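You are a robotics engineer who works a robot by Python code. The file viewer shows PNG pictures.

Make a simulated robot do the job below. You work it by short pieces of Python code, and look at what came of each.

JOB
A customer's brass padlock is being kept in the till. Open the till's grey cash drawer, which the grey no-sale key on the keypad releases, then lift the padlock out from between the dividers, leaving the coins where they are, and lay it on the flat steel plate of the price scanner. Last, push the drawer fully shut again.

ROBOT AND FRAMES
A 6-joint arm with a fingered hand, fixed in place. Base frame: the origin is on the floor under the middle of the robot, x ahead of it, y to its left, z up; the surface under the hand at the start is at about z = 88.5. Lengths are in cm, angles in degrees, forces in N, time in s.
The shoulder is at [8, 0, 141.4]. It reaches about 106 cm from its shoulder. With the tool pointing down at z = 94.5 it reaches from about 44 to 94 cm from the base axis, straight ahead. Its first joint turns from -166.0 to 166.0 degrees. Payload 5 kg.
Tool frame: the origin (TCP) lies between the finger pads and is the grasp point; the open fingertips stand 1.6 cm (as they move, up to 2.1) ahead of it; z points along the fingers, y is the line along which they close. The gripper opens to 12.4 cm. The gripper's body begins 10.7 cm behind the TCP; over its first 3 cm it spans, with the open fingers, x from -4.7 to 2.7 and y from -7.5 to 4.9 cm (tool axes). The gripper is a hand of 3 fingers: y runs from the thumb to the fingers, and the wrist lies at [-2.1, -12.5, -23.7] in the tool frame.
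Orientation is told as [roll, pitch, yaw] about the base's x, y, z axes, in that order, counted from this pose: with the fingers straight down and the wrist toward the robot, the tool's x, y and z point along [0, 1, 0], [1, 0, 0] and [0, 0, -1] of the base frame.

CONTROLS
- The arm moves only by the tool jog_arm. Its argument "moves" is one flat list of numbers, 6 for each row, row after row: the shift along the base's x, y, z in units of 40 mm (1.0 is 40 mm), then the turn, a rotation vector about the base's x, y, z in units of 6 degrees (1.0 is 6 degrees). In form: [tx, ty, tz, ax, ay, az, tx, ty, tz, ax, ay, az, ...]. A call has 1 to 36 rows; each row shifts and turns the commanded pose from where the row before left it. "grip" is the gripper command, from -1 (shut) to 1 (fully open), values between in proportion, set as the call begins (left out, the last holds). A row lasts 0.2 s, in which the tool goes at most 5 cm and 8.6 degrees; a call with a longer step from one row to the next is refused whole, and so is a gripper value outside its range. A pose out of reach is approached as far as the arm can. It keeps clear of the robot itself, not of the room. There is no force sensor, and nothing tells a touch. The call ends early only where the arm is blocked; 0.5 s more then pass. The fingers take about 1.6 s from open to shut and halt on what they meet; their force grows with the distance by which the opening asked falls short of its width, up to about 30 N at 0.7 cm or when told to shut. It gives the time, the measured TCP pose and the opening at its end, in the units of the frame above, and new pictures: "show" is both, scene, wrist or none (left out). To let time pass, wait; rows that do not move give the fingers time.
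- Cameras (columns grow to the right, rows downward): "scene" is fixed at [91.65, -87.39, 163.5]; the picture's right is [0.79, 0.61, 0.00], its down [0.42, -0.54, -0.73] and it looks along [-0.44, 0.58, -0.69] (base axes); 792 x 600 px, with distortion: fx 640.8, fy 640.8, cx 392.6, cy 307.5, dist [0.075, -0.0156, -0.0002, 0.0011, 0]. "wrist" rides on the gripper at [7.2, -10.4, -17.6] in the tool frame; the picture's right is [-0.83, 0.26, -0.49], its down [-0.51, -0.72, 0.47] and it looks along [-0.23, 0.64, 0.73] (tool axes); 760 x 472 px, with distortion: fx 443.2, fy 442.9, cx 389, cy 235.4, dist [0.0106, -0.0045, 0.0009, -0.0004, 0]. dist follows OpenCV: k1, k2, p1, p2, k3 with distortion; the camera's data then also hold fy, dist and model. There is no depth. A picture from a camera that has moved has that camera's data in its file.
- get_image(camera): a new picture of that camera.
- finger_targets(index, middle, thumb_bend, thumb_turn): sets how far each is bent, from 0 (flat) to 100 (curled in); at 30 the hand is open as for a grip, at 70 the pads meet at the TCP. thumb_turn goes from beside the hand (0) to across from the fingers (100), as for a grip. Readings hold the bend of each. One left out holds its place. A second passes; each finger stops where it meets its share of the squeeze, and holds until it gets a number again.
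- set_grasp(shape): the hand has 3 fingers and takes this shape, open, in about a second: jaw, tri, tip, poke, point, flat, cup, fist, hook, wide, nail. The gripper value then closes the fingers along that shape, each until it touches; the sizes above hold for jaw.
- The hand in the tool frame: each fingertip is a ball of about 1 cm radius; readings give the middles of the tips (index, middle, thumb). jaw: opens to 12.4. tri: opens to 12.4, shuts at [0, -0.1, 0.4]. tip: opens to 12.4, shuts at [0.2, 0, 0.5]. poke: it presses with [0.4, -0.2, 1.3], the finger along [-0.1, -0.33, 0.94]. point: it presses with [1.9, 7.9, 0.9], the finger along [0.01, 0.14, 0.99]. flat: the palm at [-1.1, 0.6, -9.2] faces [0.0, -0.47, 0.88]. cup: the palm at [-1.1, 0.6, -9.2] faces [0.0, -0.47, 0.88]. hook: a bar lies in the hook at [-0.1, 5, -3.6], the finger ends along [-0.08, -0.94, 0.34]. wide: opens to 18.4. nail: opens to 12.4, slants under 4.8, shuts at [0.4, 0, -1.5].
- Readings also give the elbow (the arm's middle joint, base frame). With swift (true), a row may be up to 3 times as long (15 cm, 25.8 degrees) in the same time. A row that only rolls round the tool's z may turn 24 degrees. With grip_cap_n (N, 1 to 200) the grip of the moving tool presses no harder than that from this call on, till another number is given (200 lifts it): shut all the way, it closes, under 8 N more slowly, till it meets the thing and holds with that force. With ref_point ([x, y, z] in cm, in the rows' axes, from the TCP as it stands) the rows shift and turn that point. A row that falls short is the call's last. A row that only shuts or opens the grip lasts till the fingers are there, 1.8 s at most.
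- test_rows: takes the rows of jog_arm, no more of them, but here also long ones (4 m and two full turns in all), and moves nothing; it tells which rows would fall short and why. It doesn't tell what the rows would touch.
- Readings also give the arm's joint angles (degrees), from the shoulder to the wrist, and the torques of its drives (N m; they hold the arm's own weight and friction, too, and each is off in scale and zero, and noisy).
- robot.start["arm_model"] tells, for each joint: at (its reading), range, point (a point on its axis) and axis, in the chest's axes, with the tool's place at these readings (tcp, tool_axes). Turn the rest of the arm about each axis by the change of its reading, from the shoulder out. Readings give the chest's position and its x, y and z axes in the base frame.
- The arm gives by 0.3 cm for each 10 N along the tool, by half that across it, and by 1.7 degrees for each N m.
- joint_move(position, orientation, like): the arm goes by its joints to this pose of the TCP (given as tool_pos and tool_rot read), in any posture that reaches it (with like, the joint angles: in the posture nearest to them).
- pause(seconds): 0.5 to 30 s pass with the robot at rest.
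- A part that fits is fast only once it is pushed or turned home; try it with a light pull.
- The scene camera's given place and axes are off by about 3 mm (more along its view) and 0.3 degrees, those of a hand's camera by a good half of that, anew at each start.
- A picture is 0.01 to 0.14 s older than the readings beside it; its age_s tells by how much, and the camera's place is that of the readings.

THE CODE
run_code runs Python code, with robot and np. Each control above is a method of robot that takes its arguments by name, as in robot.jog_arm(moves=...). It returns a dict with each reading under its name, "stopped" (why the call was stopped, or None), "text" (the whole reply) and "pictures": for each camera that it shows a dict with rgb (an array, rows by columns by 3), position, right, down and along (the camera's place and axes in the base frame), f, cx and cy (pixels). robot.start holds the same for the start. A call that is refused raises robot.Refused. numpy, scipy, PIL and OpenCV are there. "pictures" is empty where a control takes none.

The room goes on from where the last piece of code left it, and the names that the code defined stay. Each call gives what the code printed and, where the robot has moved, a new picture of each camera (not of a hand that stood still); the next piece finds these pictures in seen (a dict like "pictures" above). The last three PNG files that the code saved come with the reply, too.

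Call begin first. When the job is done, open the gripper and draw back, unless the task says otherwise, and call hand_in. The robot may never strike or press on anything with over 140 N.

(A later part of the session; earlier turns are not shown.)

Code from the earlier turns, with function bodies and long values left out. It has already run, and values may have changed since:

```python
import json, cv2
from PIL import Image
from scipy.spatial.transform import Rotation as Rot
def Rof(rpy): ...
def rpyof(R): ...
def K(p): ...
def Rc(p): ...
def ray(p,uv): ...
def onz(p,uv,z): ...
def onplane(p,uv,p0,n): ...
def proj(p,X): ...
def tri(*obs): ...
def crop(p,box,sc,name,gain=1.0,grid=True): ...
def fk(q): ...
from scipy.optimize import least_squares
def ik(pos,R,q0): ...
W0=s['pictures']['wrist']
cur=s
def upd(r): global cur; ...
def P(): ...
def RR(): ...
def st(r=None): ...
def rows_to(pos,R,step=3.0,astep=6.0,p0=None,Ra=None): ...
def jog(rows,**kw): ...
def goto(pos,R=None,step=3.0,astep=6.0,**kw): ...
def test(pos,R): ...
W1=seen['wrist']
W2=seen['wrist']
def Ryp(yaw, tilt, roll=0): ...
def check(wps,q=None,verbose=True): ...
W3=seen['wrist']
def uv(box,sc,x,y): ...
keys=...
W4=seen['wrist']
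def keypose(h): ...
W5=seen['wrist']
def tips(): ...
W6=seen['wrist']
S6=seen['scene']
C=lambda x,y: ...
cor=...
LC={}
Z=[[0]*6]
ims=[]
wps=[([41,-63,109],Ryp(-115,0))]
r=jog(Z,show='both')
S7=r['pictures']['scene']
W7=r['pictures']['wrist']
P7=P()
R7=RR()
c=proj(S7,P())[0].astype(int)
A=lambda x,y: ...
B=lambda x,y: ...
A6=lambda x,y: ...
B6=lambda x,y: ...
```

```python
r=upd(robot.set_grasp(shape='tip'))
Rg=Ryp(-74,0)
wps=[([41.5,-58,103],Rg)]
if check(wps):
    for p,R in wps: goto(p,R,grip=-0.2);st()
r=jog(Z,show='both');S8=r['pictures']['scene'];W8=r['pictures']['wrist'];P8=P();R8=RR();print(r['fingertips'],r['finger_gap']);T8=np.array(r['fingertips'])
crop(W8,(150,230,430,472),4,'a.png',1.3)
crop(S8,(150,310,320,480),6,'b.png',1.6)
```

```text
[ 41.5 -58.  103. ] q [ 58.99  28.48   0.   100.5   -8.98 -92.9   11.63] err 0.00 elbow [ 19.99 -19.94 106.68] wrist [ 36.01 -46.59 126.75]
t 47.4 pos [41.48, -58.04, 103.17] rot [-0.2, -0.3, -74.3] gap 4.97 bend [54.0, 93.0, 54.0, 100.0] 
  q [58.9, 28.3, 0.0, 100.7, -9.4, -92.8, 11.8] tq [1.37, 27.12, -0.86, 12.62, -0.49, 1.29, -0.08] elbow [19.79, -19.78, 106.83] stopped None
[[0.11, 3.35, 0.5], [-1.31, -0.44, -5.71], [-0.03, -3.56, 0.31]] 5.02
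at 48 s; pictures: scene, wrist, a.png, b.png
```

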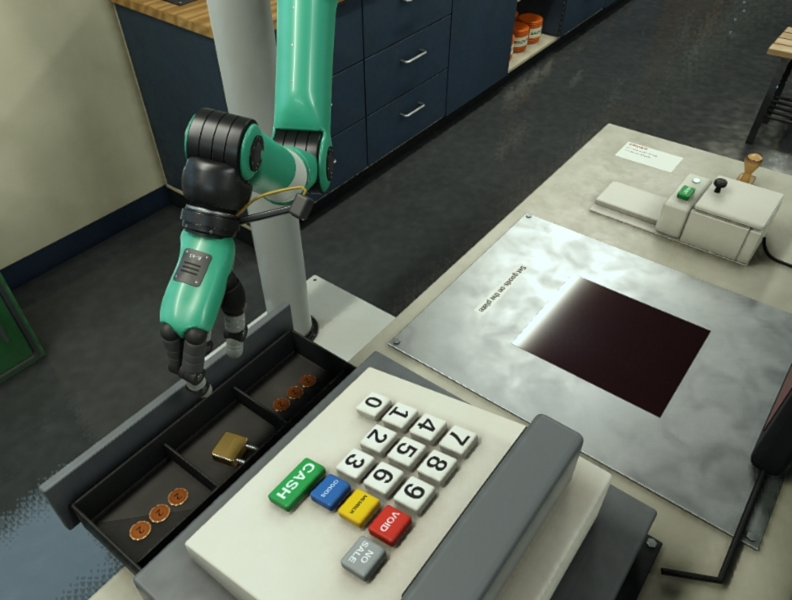

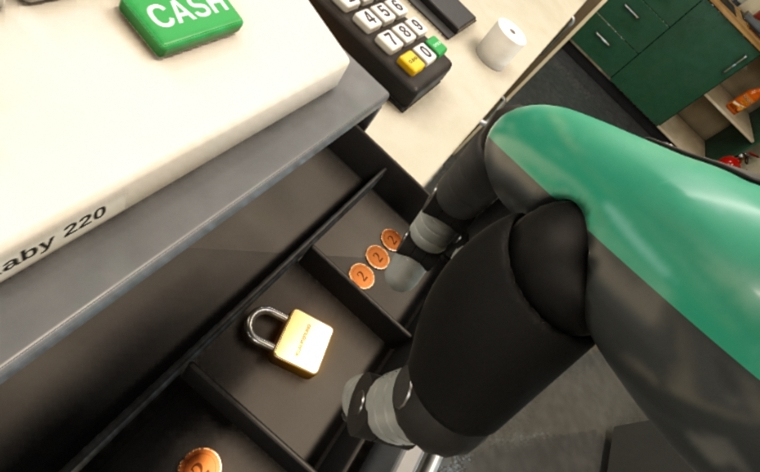

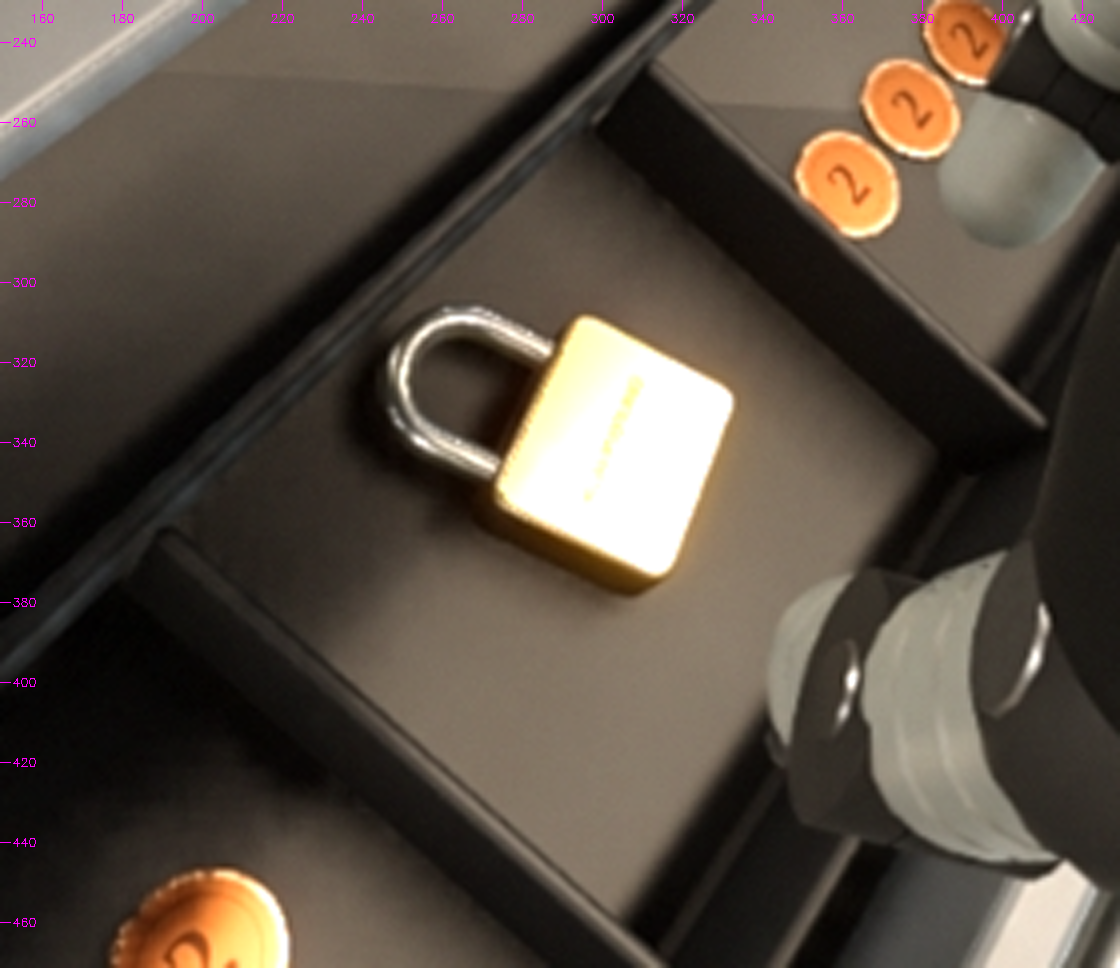

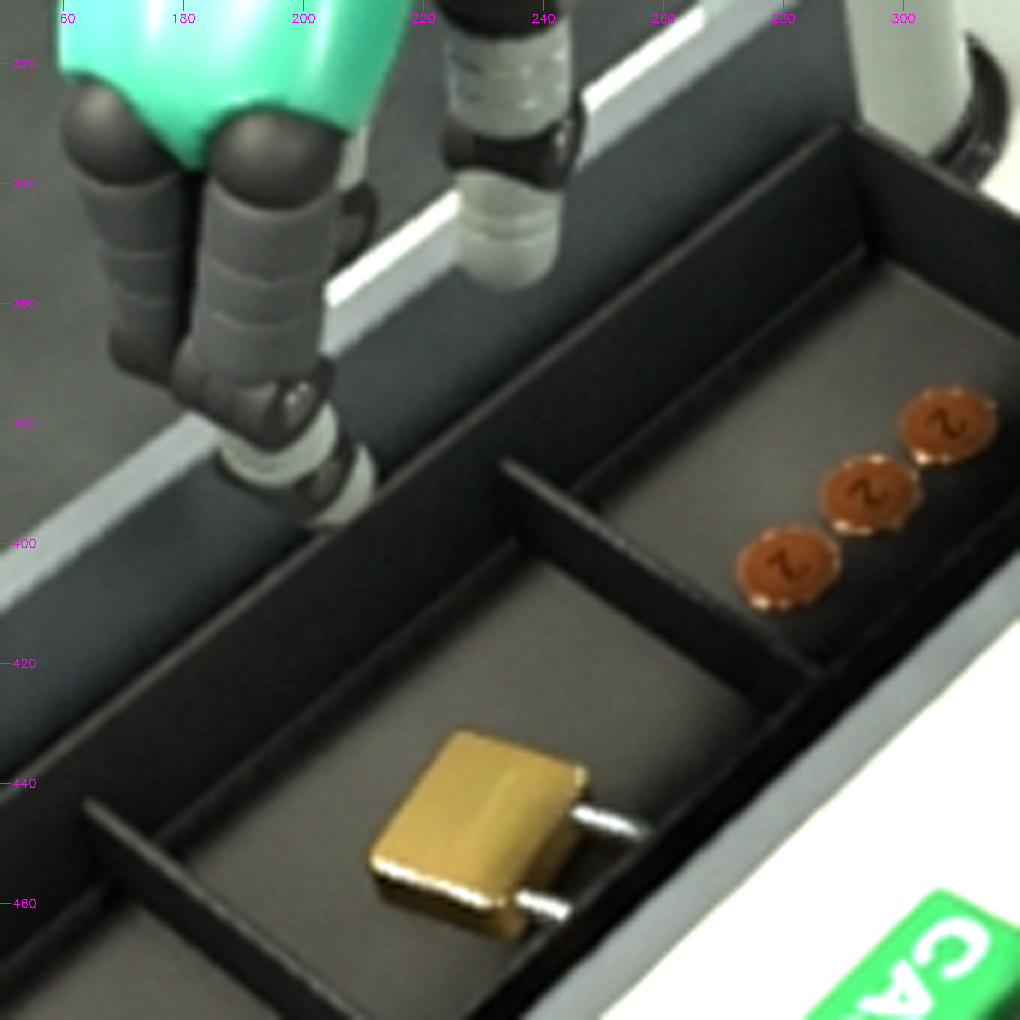

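```python
A6=lambda x,y:uv((40,160),4,x,y);B6=lambda x,y:uv((140,370),6,x,y)
A7=lambda x,y:uv((160,330),5,x,y);A8=lambda x,y:uv((150,230),4,x,y);B8=lambda x,y:uv((150,310),6,x,y)
AS7=lambda x,y:uv((c[0]-90,c[1]-110),6,x,y);BW7=lambda x,y:uv((300,150),3,x,y)
V={'S':S6,'0':W0,'1':W1,'2':W2,'3':W3,'4':W4,'5':W5,'6':W6,'7':W7,'8':W8}
O={}
for k,(a,b) in keys.items(): O[k]={'3':a,'S':b}
O['ns']['5']=(302.5,395);O['void']['5']=(234,385);O['8']['5']=(38,360);O['cash']['4']=(266,58);O['goods']['4']=(248,20)
O['g3']={'S':(710,331),'0':(109,122),'1':(52,172),'2':(12,152)}
O['g4']={'S':(661,417),'0':(318,243),'1':(248,252),'2':(221,228)}
O['g1']={'S':(513,344),'1':(161,463),'2':(138,437)}
for k,(a,b) in cor.items(): O[k]={'6':a,'S':b}
O['bl']['7']=A7(563,618);O['br']['7']=A7(497,355);O['tr']['7']=A7(270,430);O['tl']['7']=A7(333,710)
O['bl']['8']=A8(668,583);O['br']['8']=A8(741,394);O['tr']['8']=A8(580,309);O['tl']['8']=A8(490,502)
O['cR1']={'6':A6(909,328),'S':B6(229,758),'7':(248.5,325.7),'8':A8(847,184)}
O['cR2']={'6':A6(1006,303),'S':B6(118,856),'7':(249.5,294.7),'8':A8(911,108)}
O['cL1']={'6':A6(28,562),'S':B6(848,205)}
O['dRf']={'S':B6(148,443),'7':A7(833,131),'8':A8(1046,423)}
O['dRr']={'6':A6(745,142),'7':A7(150,117),'8':A8(652,65)}
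O['dLr']={'6':A6(148,247),'8':A8(163,533)}
known=[(P7+R7@np.array([1.16,3.52,.51]),'S',AS7(383,822)),(P7+R7@np.array([0,-3.59,.27]),'S',AS7(738,640)),(P7+R7@np.array([1.16,3.52,.51]),'7',BW7(255,338)),(P8+R8@T8[0],'8',A8(1007,180)),(P8+R8@T8[2],'S',B8(507,240))]
def adj(p,d):
    q=dict(p);M=Rc(p).T
    q['position']=p['position']+M@d[:3];M=M@Rot.from_rotvec(np.radians(d[3:])).as_matrix()
    q['right'],q['down'],q['along']=M.T;return q
names=list(O);wk=[k for k in V if k!='S']
X0=np.array([tri(*[(V[v],u) for v,u in O[n].items()])[0] for n in names])
def cams(x):
    Cs={'S':adj(V['S'],x[:6])}
    for i,k in enumerate(wk): Cs[k]=adj(V[k],x[6:12]+x[12+6*i:18+6*i])
    return Cs
nb=12+6*len(wk)
def res(x):
    Cs=cams(x);X=x[nb:].reshape(-1,3);r=[x[:6]/[.3,.3,.5,.3,.3,.3],x[6:12]/[.18,.18,.25,.18,.18,.18],x[12:nb]/np.tile([.05,.05,.05,.1,.1,.1],len(wk))]
    for n,Xn in zip(names,X):
        for v,u in O[n].items(): r.append((proj(Cs[v],Xn)[0]-u)/0.7)
    for Xn,v,u in known: r.append((proj(Cs[v],Xn)[0]-u)/1.5)
    return np.concatenate(r)
sol=least_squares(res,np.r_[np.zeros(nb),X0.ravel()],loss='soft_l1')
x=sol.x;dS=x[:6];dW=x[6:12];print(dS,dW,np.sqrt(np.mean(sol.fun**2)));print(sol.fun[-10:])
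XP=dict(zip(names,x[nb:].reshape(-1,3)))
for n in names: print(n,XP[n])
Cs=cams(x)
cen=np.mean([XP[k] for k in cor],0);print('cen',cen)
for k,(a,b) in {'iPIP':(AS7(233,727),BW7(352,98)),'iDIP':(AS7(316,822),BW7(260,226)),'itip':(AS7(383,822),BW7(255,338)),'tMCP':(AS7(781,418),BW7(307,715)),'tIP':(AS7(790,574),BW7(176,762))}.items():
    X,e=tri((Cs['S'],a),(Cs['7'],b));print(k,R7.T@(X-P7),e)
for z in (88.7,88.9,89.1): print(z,proj(Cs['8'],[XP['bl'][0],XP['bl'][1],z]),A8(634,600),proj(Cs['S'],[XP['tr'][0],XP['tr'][1],z]),B6(575,583))
```

```text
[-0.02 -0.14  0.1   0.36 -0.08 -0.03] [-0.03  0.1   0.03  0.07 -0.06  0.12] 0.5368874670886497
[-0.67  0.4  -0.01  0.51  0.06  0.2   0.27 -0.16 -0.1   0.39]
0 [ 60.58 -50.83 103.72]
8 [ 72.23 -54.83 106.66]
3 [ 64.48 -58.84 104.7 ]
5 [ 68.36 -54.86 105.63]
ns [ 72.28 -66.85 106.62]
void [ 72.31 -62.82 106.65]
goods [ 64.49 -62.85 104.61]
cash [ 60.65 -63.84 103.63]
g3 [86.74  2.89 88.97]
g4 [ 86.91 -18.65  88.73]
g1 [ 63.15 -18.83  88.76]
bl [ 41.07 -59.14  90.97]
br [ 42.17 -62.88  90.92]
tr [ 45.46 -61.88  91.  ]
tl [ 44.31 -58.16  90.94]
cR1 [ 43.01 -69.11  89.73]
cR2 [ 43.01 -71.92  89.73]
cL1 [ 42.95 -50.76  89.83]
dRf [ 37.27 -65.96  92.58]
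dRr [ 47.65 -65.95  92.45]
dLr [ 47.68 -53.95  92.46]
cen [ 43.25 -60.51  90.96]
iPIP [ 2.53  4.94 -4.27] [0.03, 0.03]
iDIP [ 2.32  4.35 -1.22] [0.02, 0.02]
itip [1.23 3.41 0.37] [0.02, 0.02]
tMCP [ 1.62 -5.36 -6.3 ] [0.06, 0.06]
tIP [ 1.17 -4.8  -2.13] [0.04, 0.04]
88.7 [[304.7  383.21]] (308.125, 379.625) [[235.7  470.82]] (235.41666666666666, 466.75)
88.9 [[305.68 382.57]] (308.125, 379.625) [[235.46 469.98]] (235.41666666666666, 466.75)
89.1 [[306.67 381.93]] (308.125, 379.625) [[235.21 469.13]] (235.41666666666666, 466.75)
at 48 s; pictures: none, as the robot has not moved
```

```python
u=XP['tl']+XP['tr']-XP['bl']-XP['br'];u[2]=0;u/=np.linalg.norm(u);v=np.array([-u[1],u[0],0])
w=XP['tl']+XP['bl']-XP['tr']-XP['br'];print(np.degrees(np.arctan2(u[1],u[0])),np.degrees(np.arctan2(w[1],w[0]))-90)
Rg=Ryp(-73.5,0)
G=cen+0.3*u+0.1*v;print(G)
def at(z): return np.array([G[0],G[1],z])
def fine(pos,R,n=3,tol=0.08):
    for i in range(n):
        if np.linalg.norm(P()-pos)<tol: break
        goto(pos,R,step=1)
def look(box=(250,220,470,460),sbox=(170,370,300,500)):
    global Wc,Sc
    Wc=adj(robot.get_image(camera='wrist')['pictures']['wrist'],dW);Sc=adj(robot.get_image(camera='scene')['pictures']['scene'],dS)
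    crop(Wc,box,4,'a.png',1.3);crop(Sc,sbox,7,'b.png',1.6)
goto(at(99),Rg,step=2);goto(at(93.5),Rg,step=1);fine(at(93.5),Rg);st();print(cur['fingertips'],tips())
look()
print(proj(Wc,[XP[k] for k in cor]))
```

```text
16.97398728535405 16.769585849456107
[ 43.51 -60.33  90.96]
t 51.8 pos [43.49, -60.41, 93.65] rot [-0.2, -0.5, -73.2] gap 5.03 bend [53.0, 93.0, 53.0, 100.0] 
  q [58.5, 26.3, 0.0, 87.5, -9.2, -77.4, 13.6] tq [1.33, 25.97, -0.45, 14.43, -0.58, 1.19, -0.1] elbow [19.56, -18.74, 105.93] stopped None
[[0.11, 3.35, 0.5], [-1.31, -0.44, -5.71], [-0.03, -3.56, 0.31]] [[ 44.56 -63.59  93.18]
 [ 42.11 -60.31  99.36]
 [ 42.43 -57.01  93.31]]
[[387.11 389.28]
 [405.07 324.28]
 [353.71 294.76]
 [328.97 359.96]]
at 52 s; pictures: scene, wrist, a.png, b.png
```

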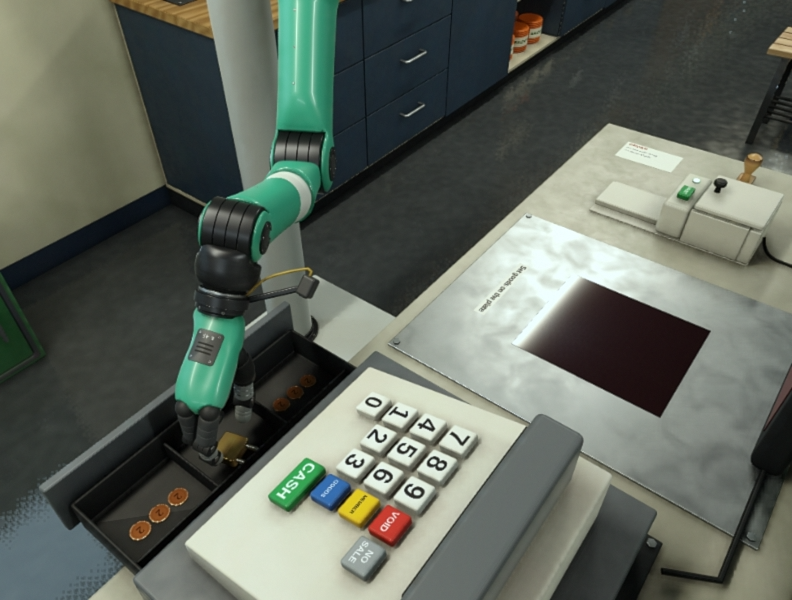

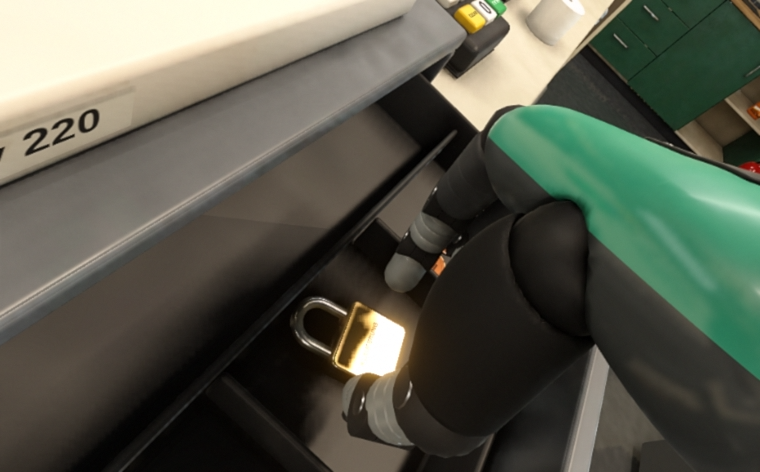

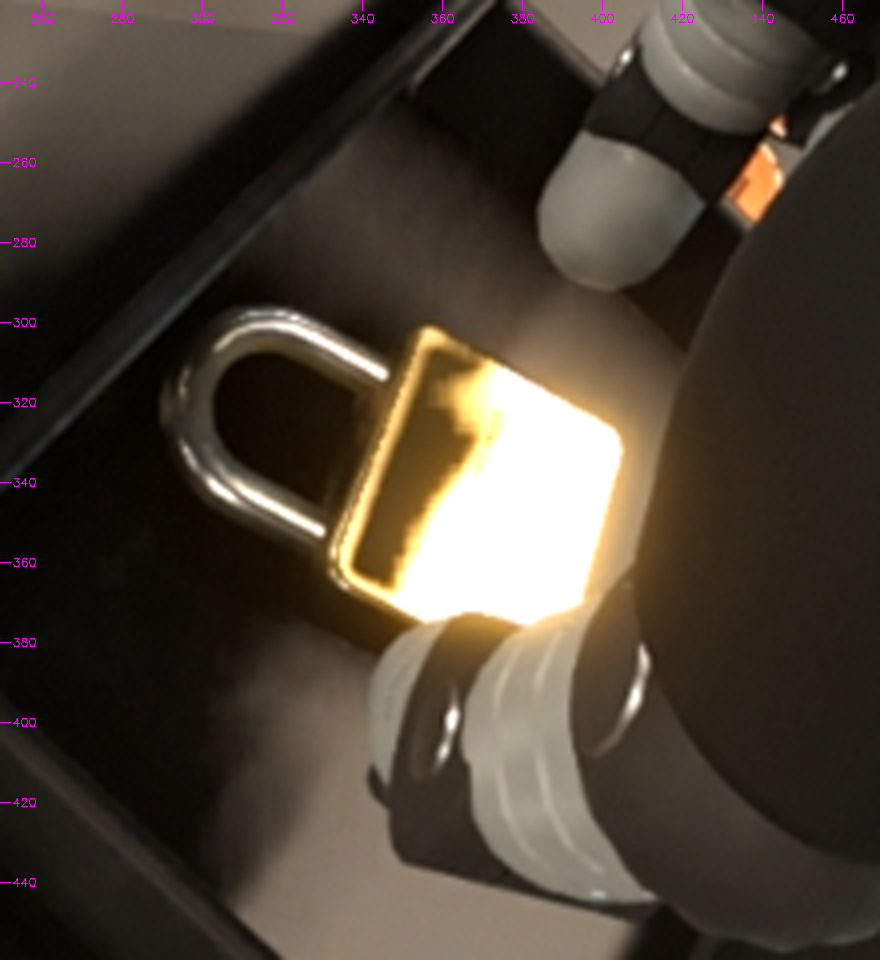

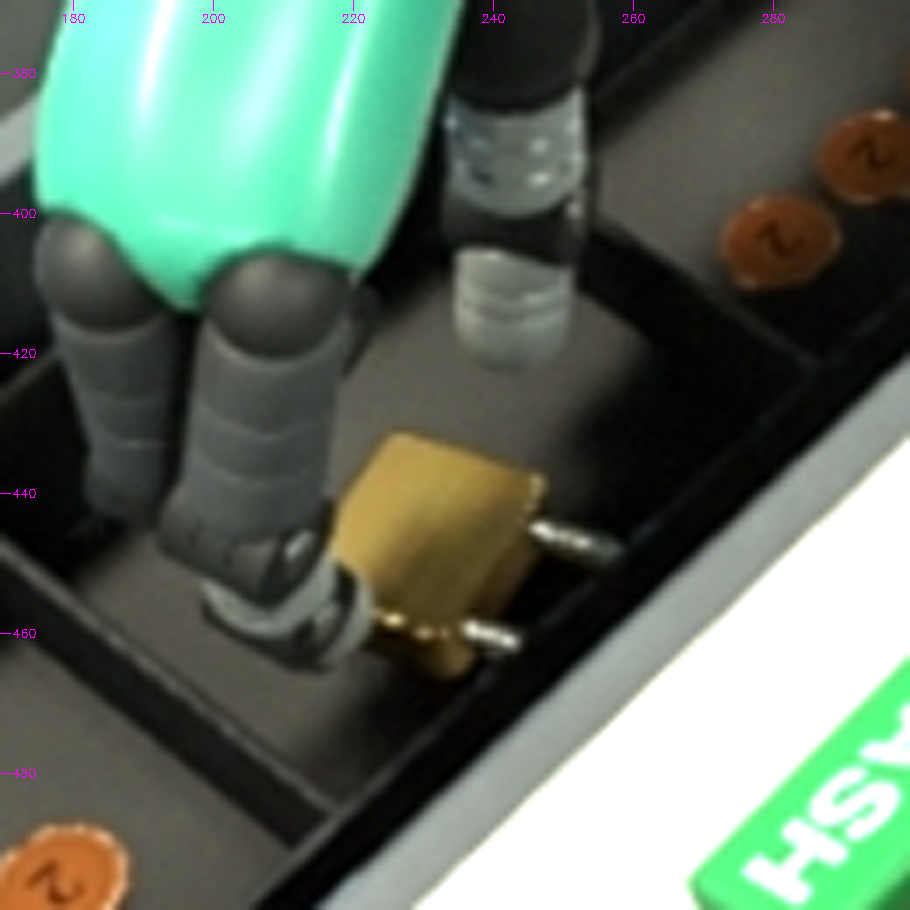

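```python
G=G+0.08*v
for z in (92.5,91.8,91.3):
    goto(at(z),Rg,step=0.5);st();print(cur['fingertips'])
look()
```

```text
t 52.9 pos [43.47, -60.37, 92.26] rot [0.1, 0.2, -73.7] gap 5.03 bend [53.0, 93.0, 53.0, 100.0] 
  q [58.6, 26.1, 0.0, 86.1, -9.1, -76.4, 14.4] tq [1.16, 26.82, -0.04, 15.2, -0.87, 1.04, -0.08] elbow [19.25, -18.85, 105.88] stopped None
[[0.11, 3.35, 0.5], [-1.31, -0.44, -5.71], [-0.03, -3.56, 0.31]]
t 53.5 pos [43.42, -60.04, 91.84] rot [0.1, 0.2, -73.2] gap 5.03 bend [53.0, 93.0, 53.0, 100.0] 
  q [58.7, 25.7, 0.0, 86.0, -8.8, -75.9, 13.9] tq [0.86, 26.56, -0.01, 14.88, -0.75, 1.42, 0.07] elbow [18.95, -18.28, 105.67] stopped None
[[0.11, 3.35, 0.5], [-1.31, -0.44, -5.71], [-0.03, -3.56, 0.31]]
t 54.4 pos [43.62, -60.31, 91.13] rot [-0.3, 0.0, -73.7] gap 5.03 bend [53.0, 93.0, 53.0, 100.0] 
  q [58.4, 25.7, 0.0, 85.0, -9.7, -74.9, 14.7] tq [1.27, 27.38, 0.3, 14.88, -0.82, 1.42, -0.1] elbow [19.23, -18.4, 105.87] stopped None
[[0.11, 3.35, 0.5], [-1.31, -0.44, -5.71], [-0.03, -3.56, 0.31]]
at 54 s; pictures: scene, wrist, a.png, b.png
```

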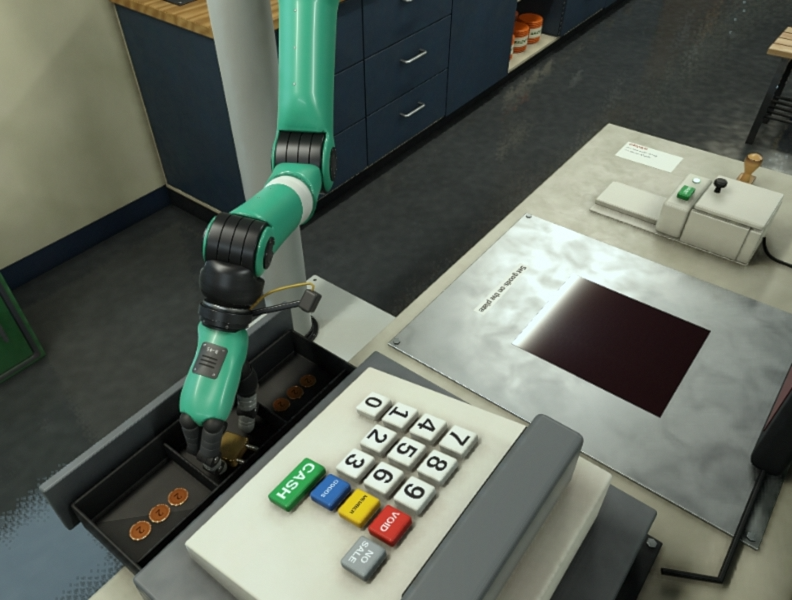

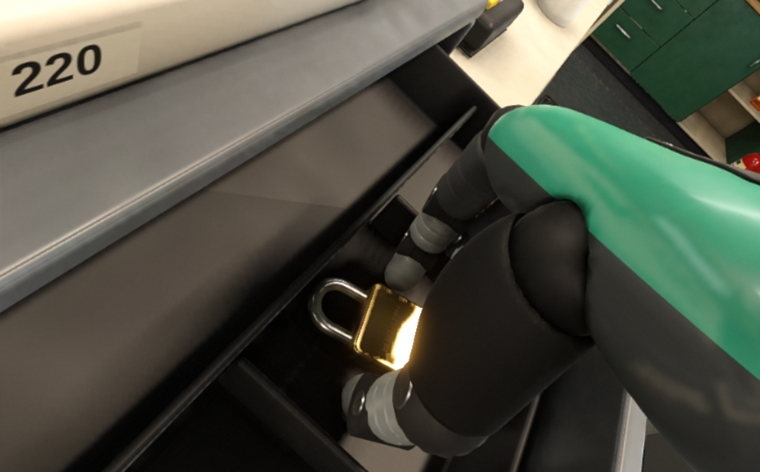

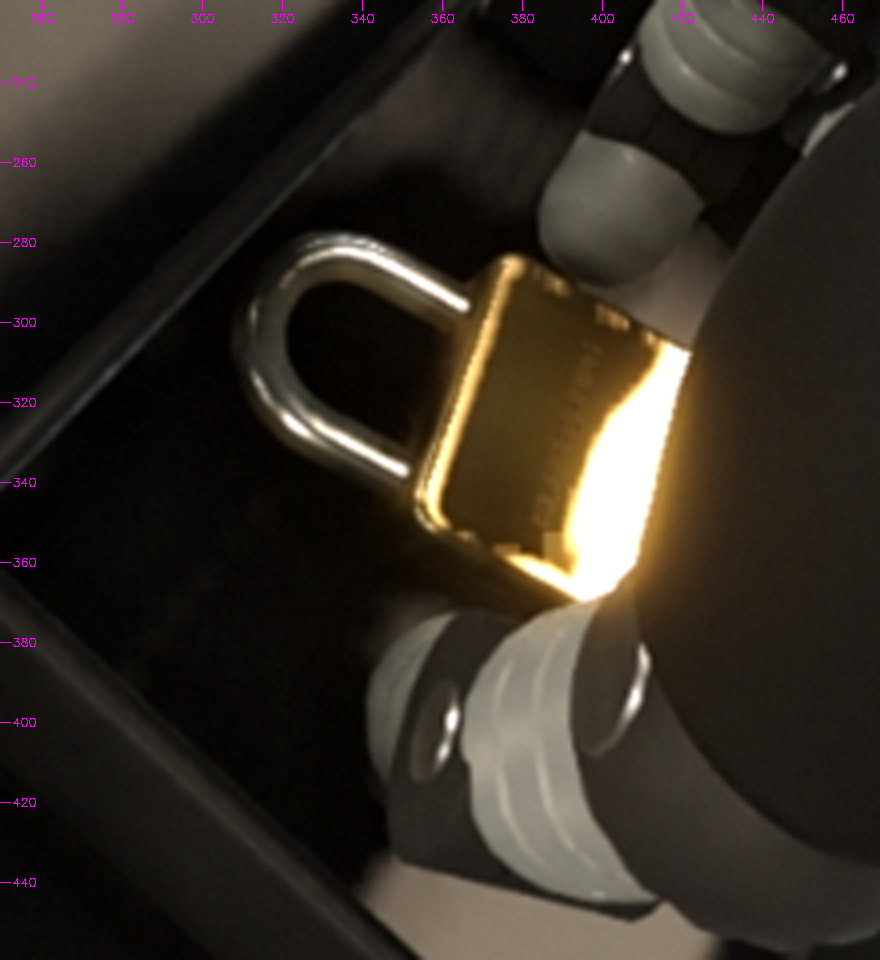

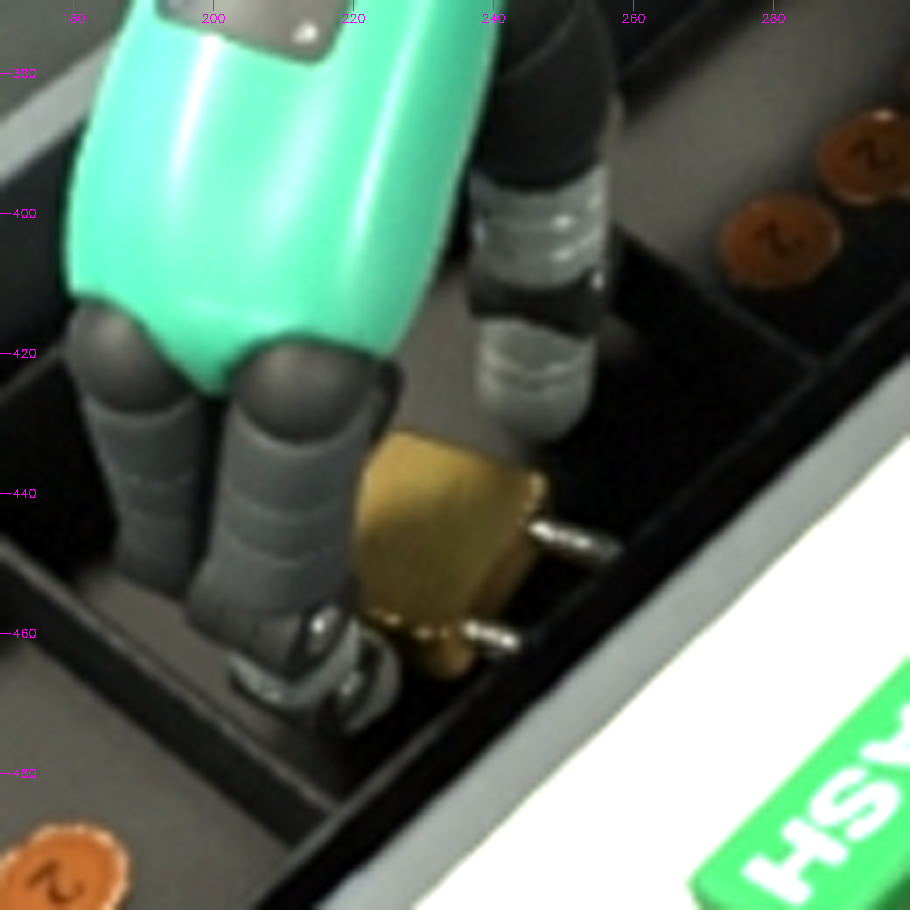

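```python
Aw=lambda x,y:uv((250,220),4,x,y)
for k,p in {'tr':Aw(503,247),'tl':Aw(405,520)}.items():
    X,e=tri((Wc,p),(Cs['S'],O[k]['S']));print(k,X,e,RR().T@(X-P()))
jog([[-0.1/4,0,-0.22/4,0,0,0]]);st();print(cur['fingertips'])
```

```text
tr [ 45.42 -61.84  90.75] [0.01, 0.01] [1.3  1.97 0.37]
tl [ 44.29 -58.05  90.85] [0.05, 0.05] [ 1.28 -1.98  0.27]
t 55.1 pos [43.39, -60.35, 91.09] rot [-0.3, -0.1, -73.7] gap 5.07 bend [53.0, 93.0, 53.0, 100.0] 
  q [58.5, 25.6, 0.0, 84.9, -9.7, -74.7, 14.6] tq [2.09, 27.17, 0.7, 13.96, -0.72, 1.13, -0.19] elbow [19.39, -18.31, 105.59] stopped None
[[0.11, 3.35, 0.5], [-1.31, -0.44, -5.71], [-0.03, -3.56, 0.31]]
at 55 s; pictures: scene, wrist
```

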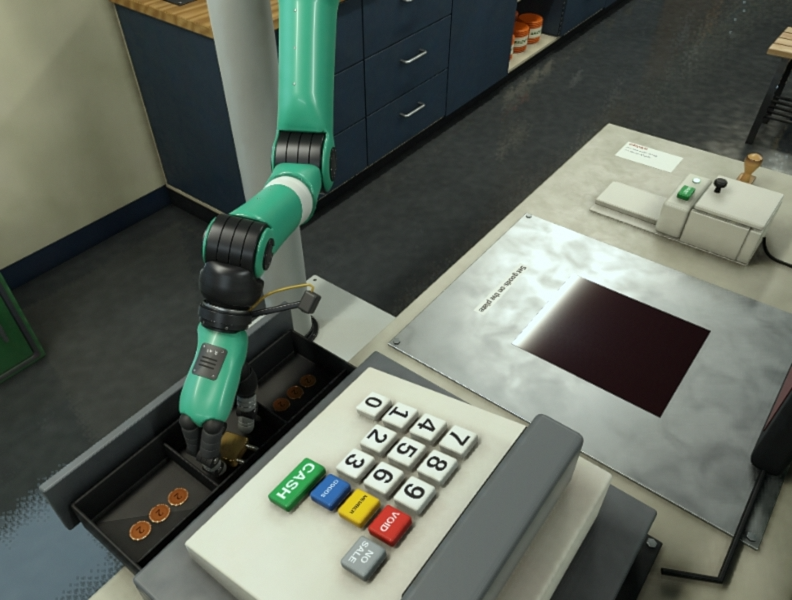

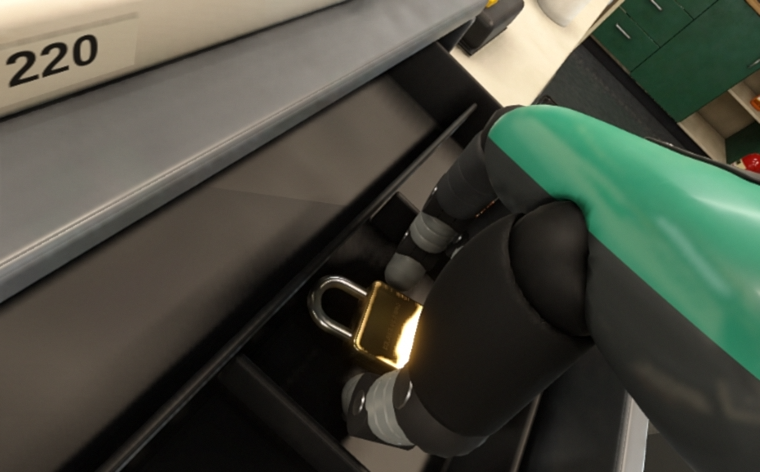

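```python
f0=np.array(cur['fingertips'])
for i in range(3):
    jog([[0,0,-0.2/4,0,0,0]]);st();print(cur['fingertips'])
    if np.abs(np.array(cur['fingertips'])-f0).max()>0.03 or cur['joint torques'][1]<24.5: break
look()
```

```text
t 55.6 pos [43.38, -60.36, 91.01] rot [-0.2, -0.2, -73.7] gap 5.02 bend [54.0, 93.0, 53.0, 100.0] 
  q [58.5, 25.6, 0.0, 84.8, -9.7, -74.4, 14.7] tq [1.36, 24.34, -0.58, 12.85, -0.91, 0.83, -0.19] elbow [19.39, -18.31, 105.59] stopped None
[[0.0, 3.37, 0.55], [-1.31, -0.44, -5.71], [-0.03, -3.56, 0.31]]
at 56 s; pictures: scene, wrist, a.png, b.png
```

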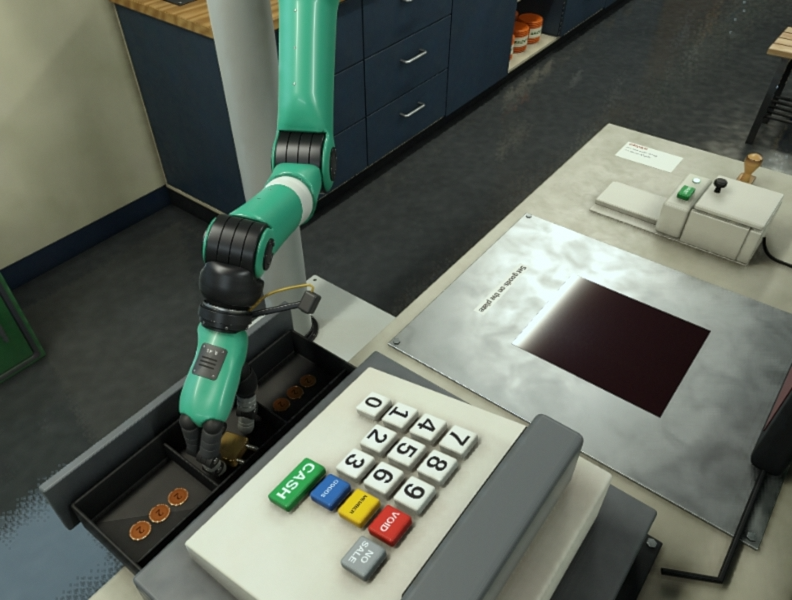

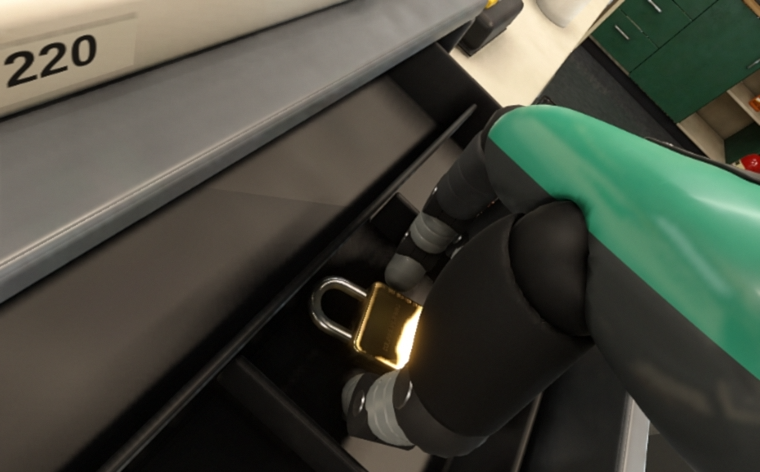

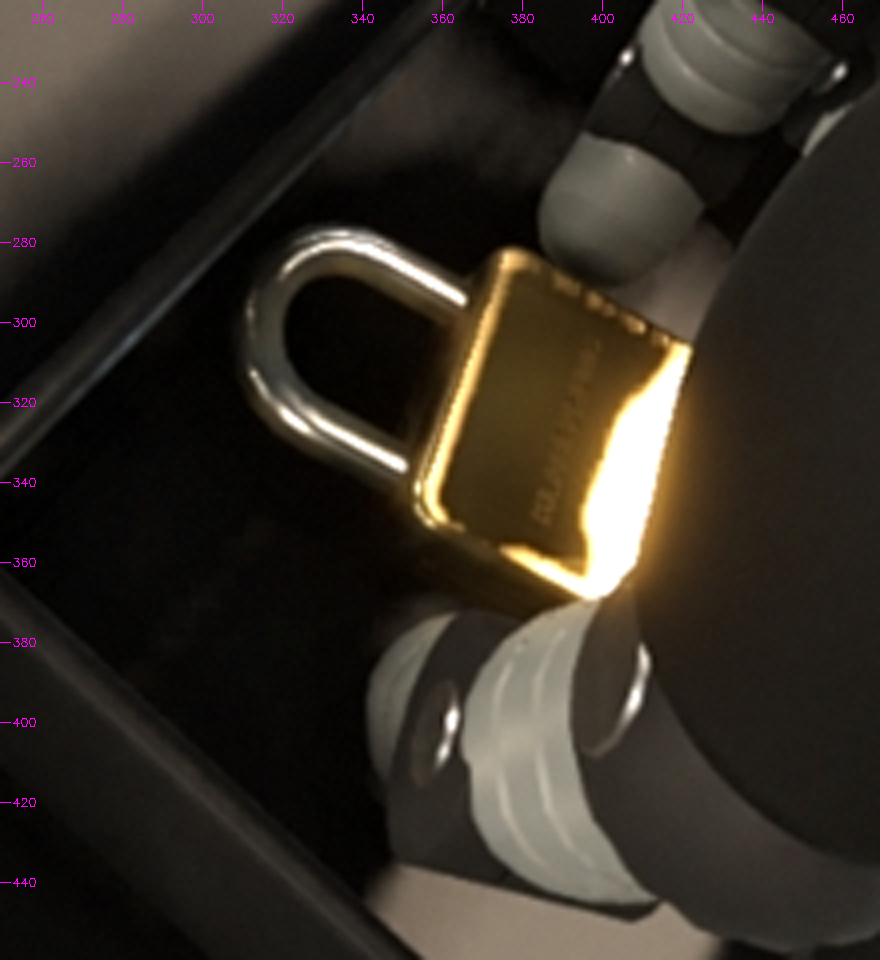

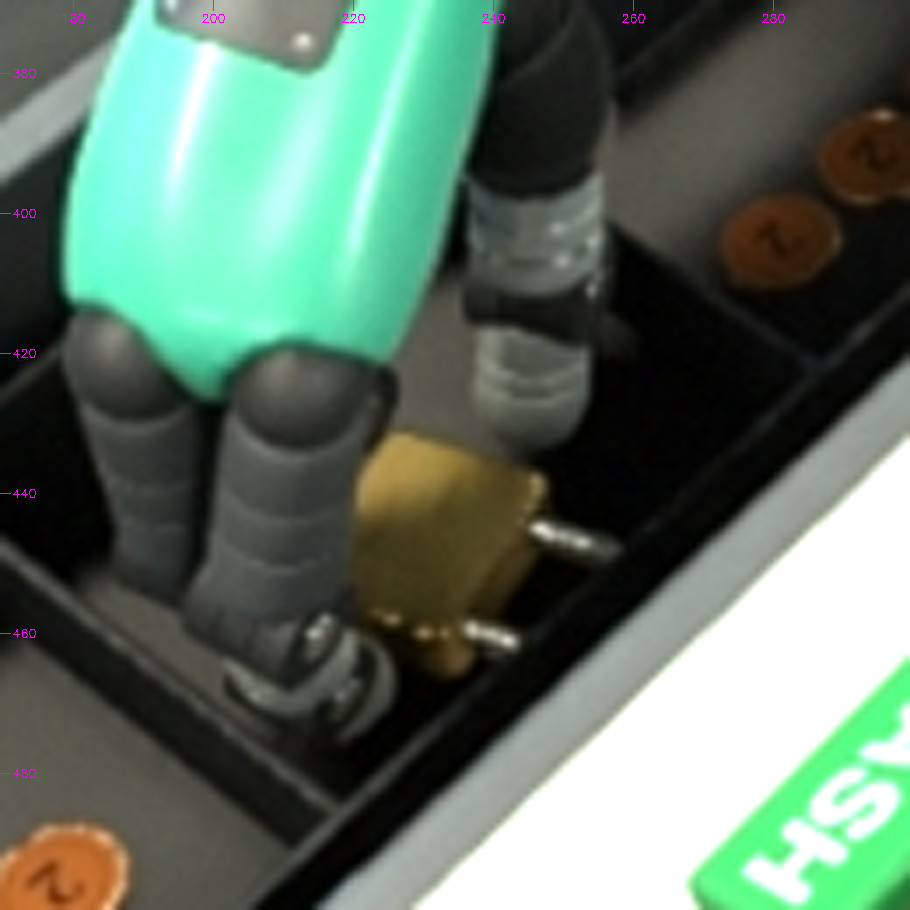

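```python
jog(Z,grip=-1,grip_cap_n=12);st();print(cur['fingertips'])
jog(Z*3);st();print(cur['fingertips'])
look()
```

```text
t 56.3 pos [43.38, -60.41, 91.04] rot [-0.2, -0.3, -73.7] gap 4.15 bend [56.0, 93.0, 57.0, 100.0] 
  q [58.5, 25.6, 0.0, 84.8, -9.7, -74.4, 14.7] tq [0.46, 23.15, 0.02, 12.1, -0.46, 0.65, -0.05] elbow [19.39, -18.31, 105.59] stopped None
[[0.06, 2.96, 0.45], [-1.31, -0.44, -5.71], [0.03, -3.05, 0.32]]
t 57.4 pos [43.39, -60.41, 91.04] rot [-0.2, -0.3, -73.7] gap 3.59 bend [58.0, 98.0, 59.0, 100.0] 
  q [58.5, 25.6, 0.0, 84.8, -9.8, -74.3, 14.7] tq [1.17, 24.2, -0.26, 12.65, -0.34, 0.44, -0.19] elbow [19.39, -18.31, 105.59] stopped None
[[0.05, 2.81, 0.52], [-1.35, -0.43, -6.66], [-0.04, -2.7, 0.36]]
at 57 s; pictures: scene, wrist, a.png, b.png
```

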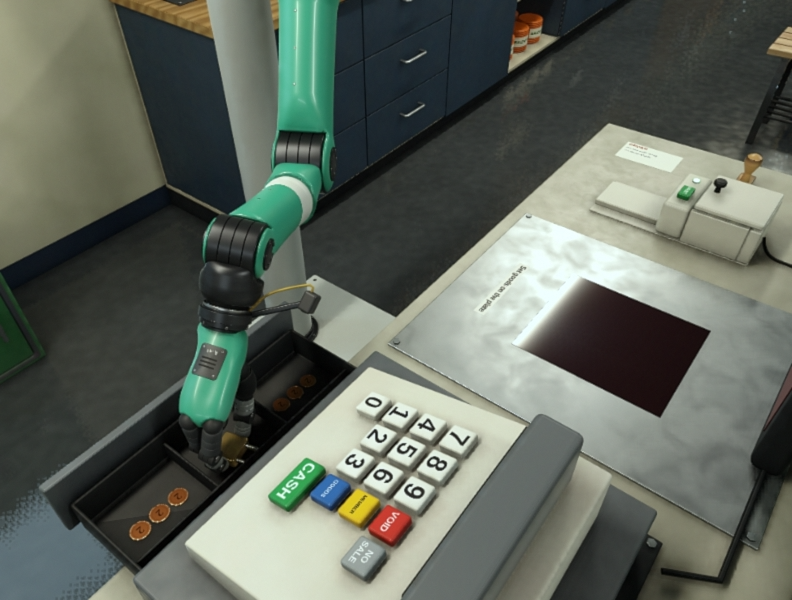

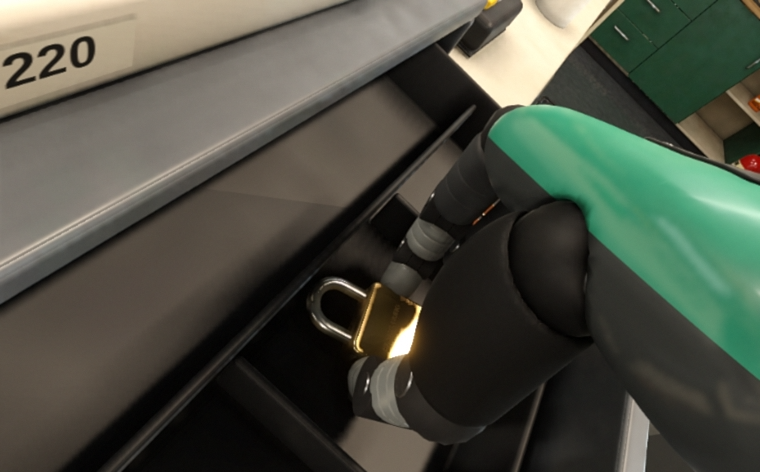

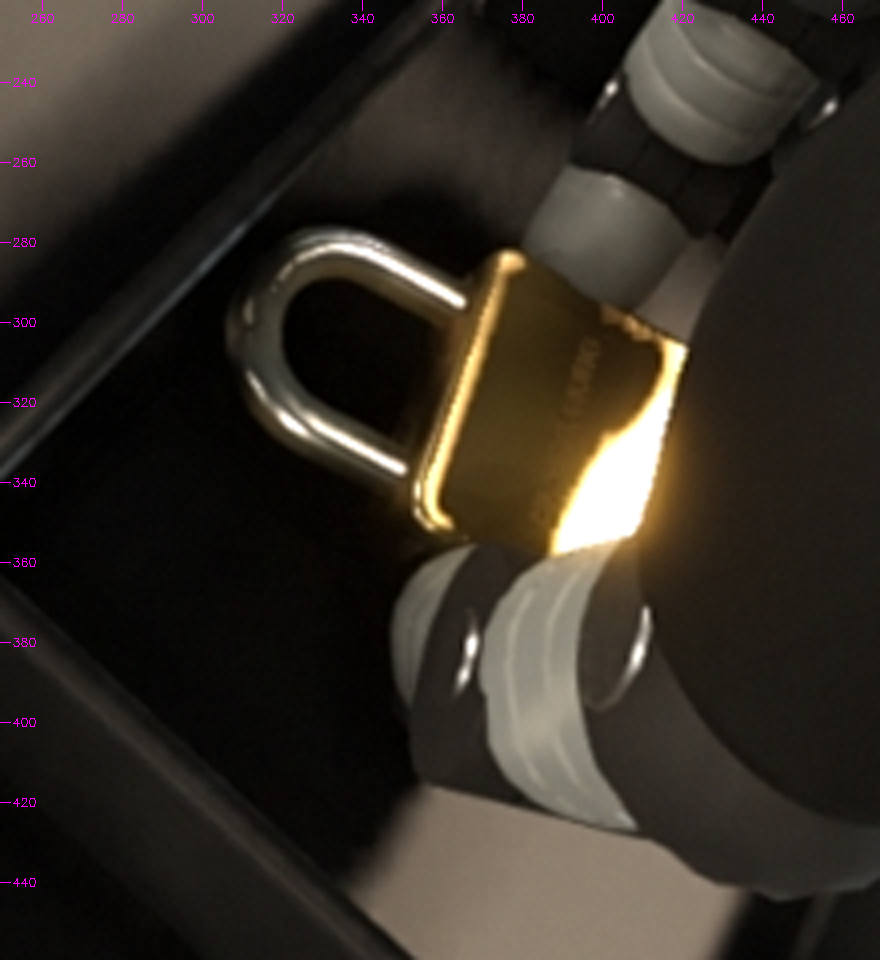

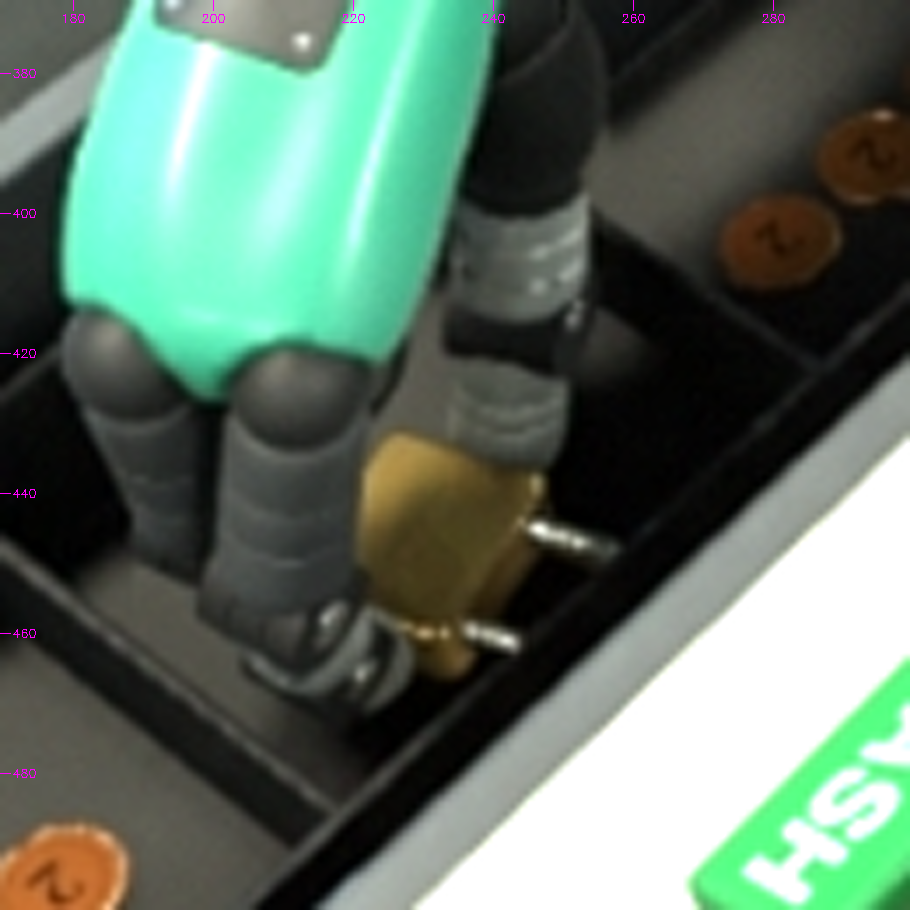

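```python
Wg=Wc
jog([[-0.04/4,0,0.3/4,0,0,0]]*5+Z*4);st();print(cur['fingertips'])
look()
```

```text
t 59.4 pos [43.28, -60.42, 92.31] rot [-0.2, 0.1, -73.6] gap 3.57 bend [58.0, 100.0, 59.0, 100.0] 
  q [58.6, 26.0, 0.0, 86.3, -9.5, -76.5, 14.2] tq [1.34, 28.6, -0.73, 15.24, -0.66, 1.4, -0.07] elbow [19.33, -18.59, 105.84] stopped None
[[0.14, 2.74, 0.48], [-1.3, -0.2, -7.04], [-0.03, -2.76, 0.33]]
at 59 s; pictures: scene, wrist, a.png, b.png
```

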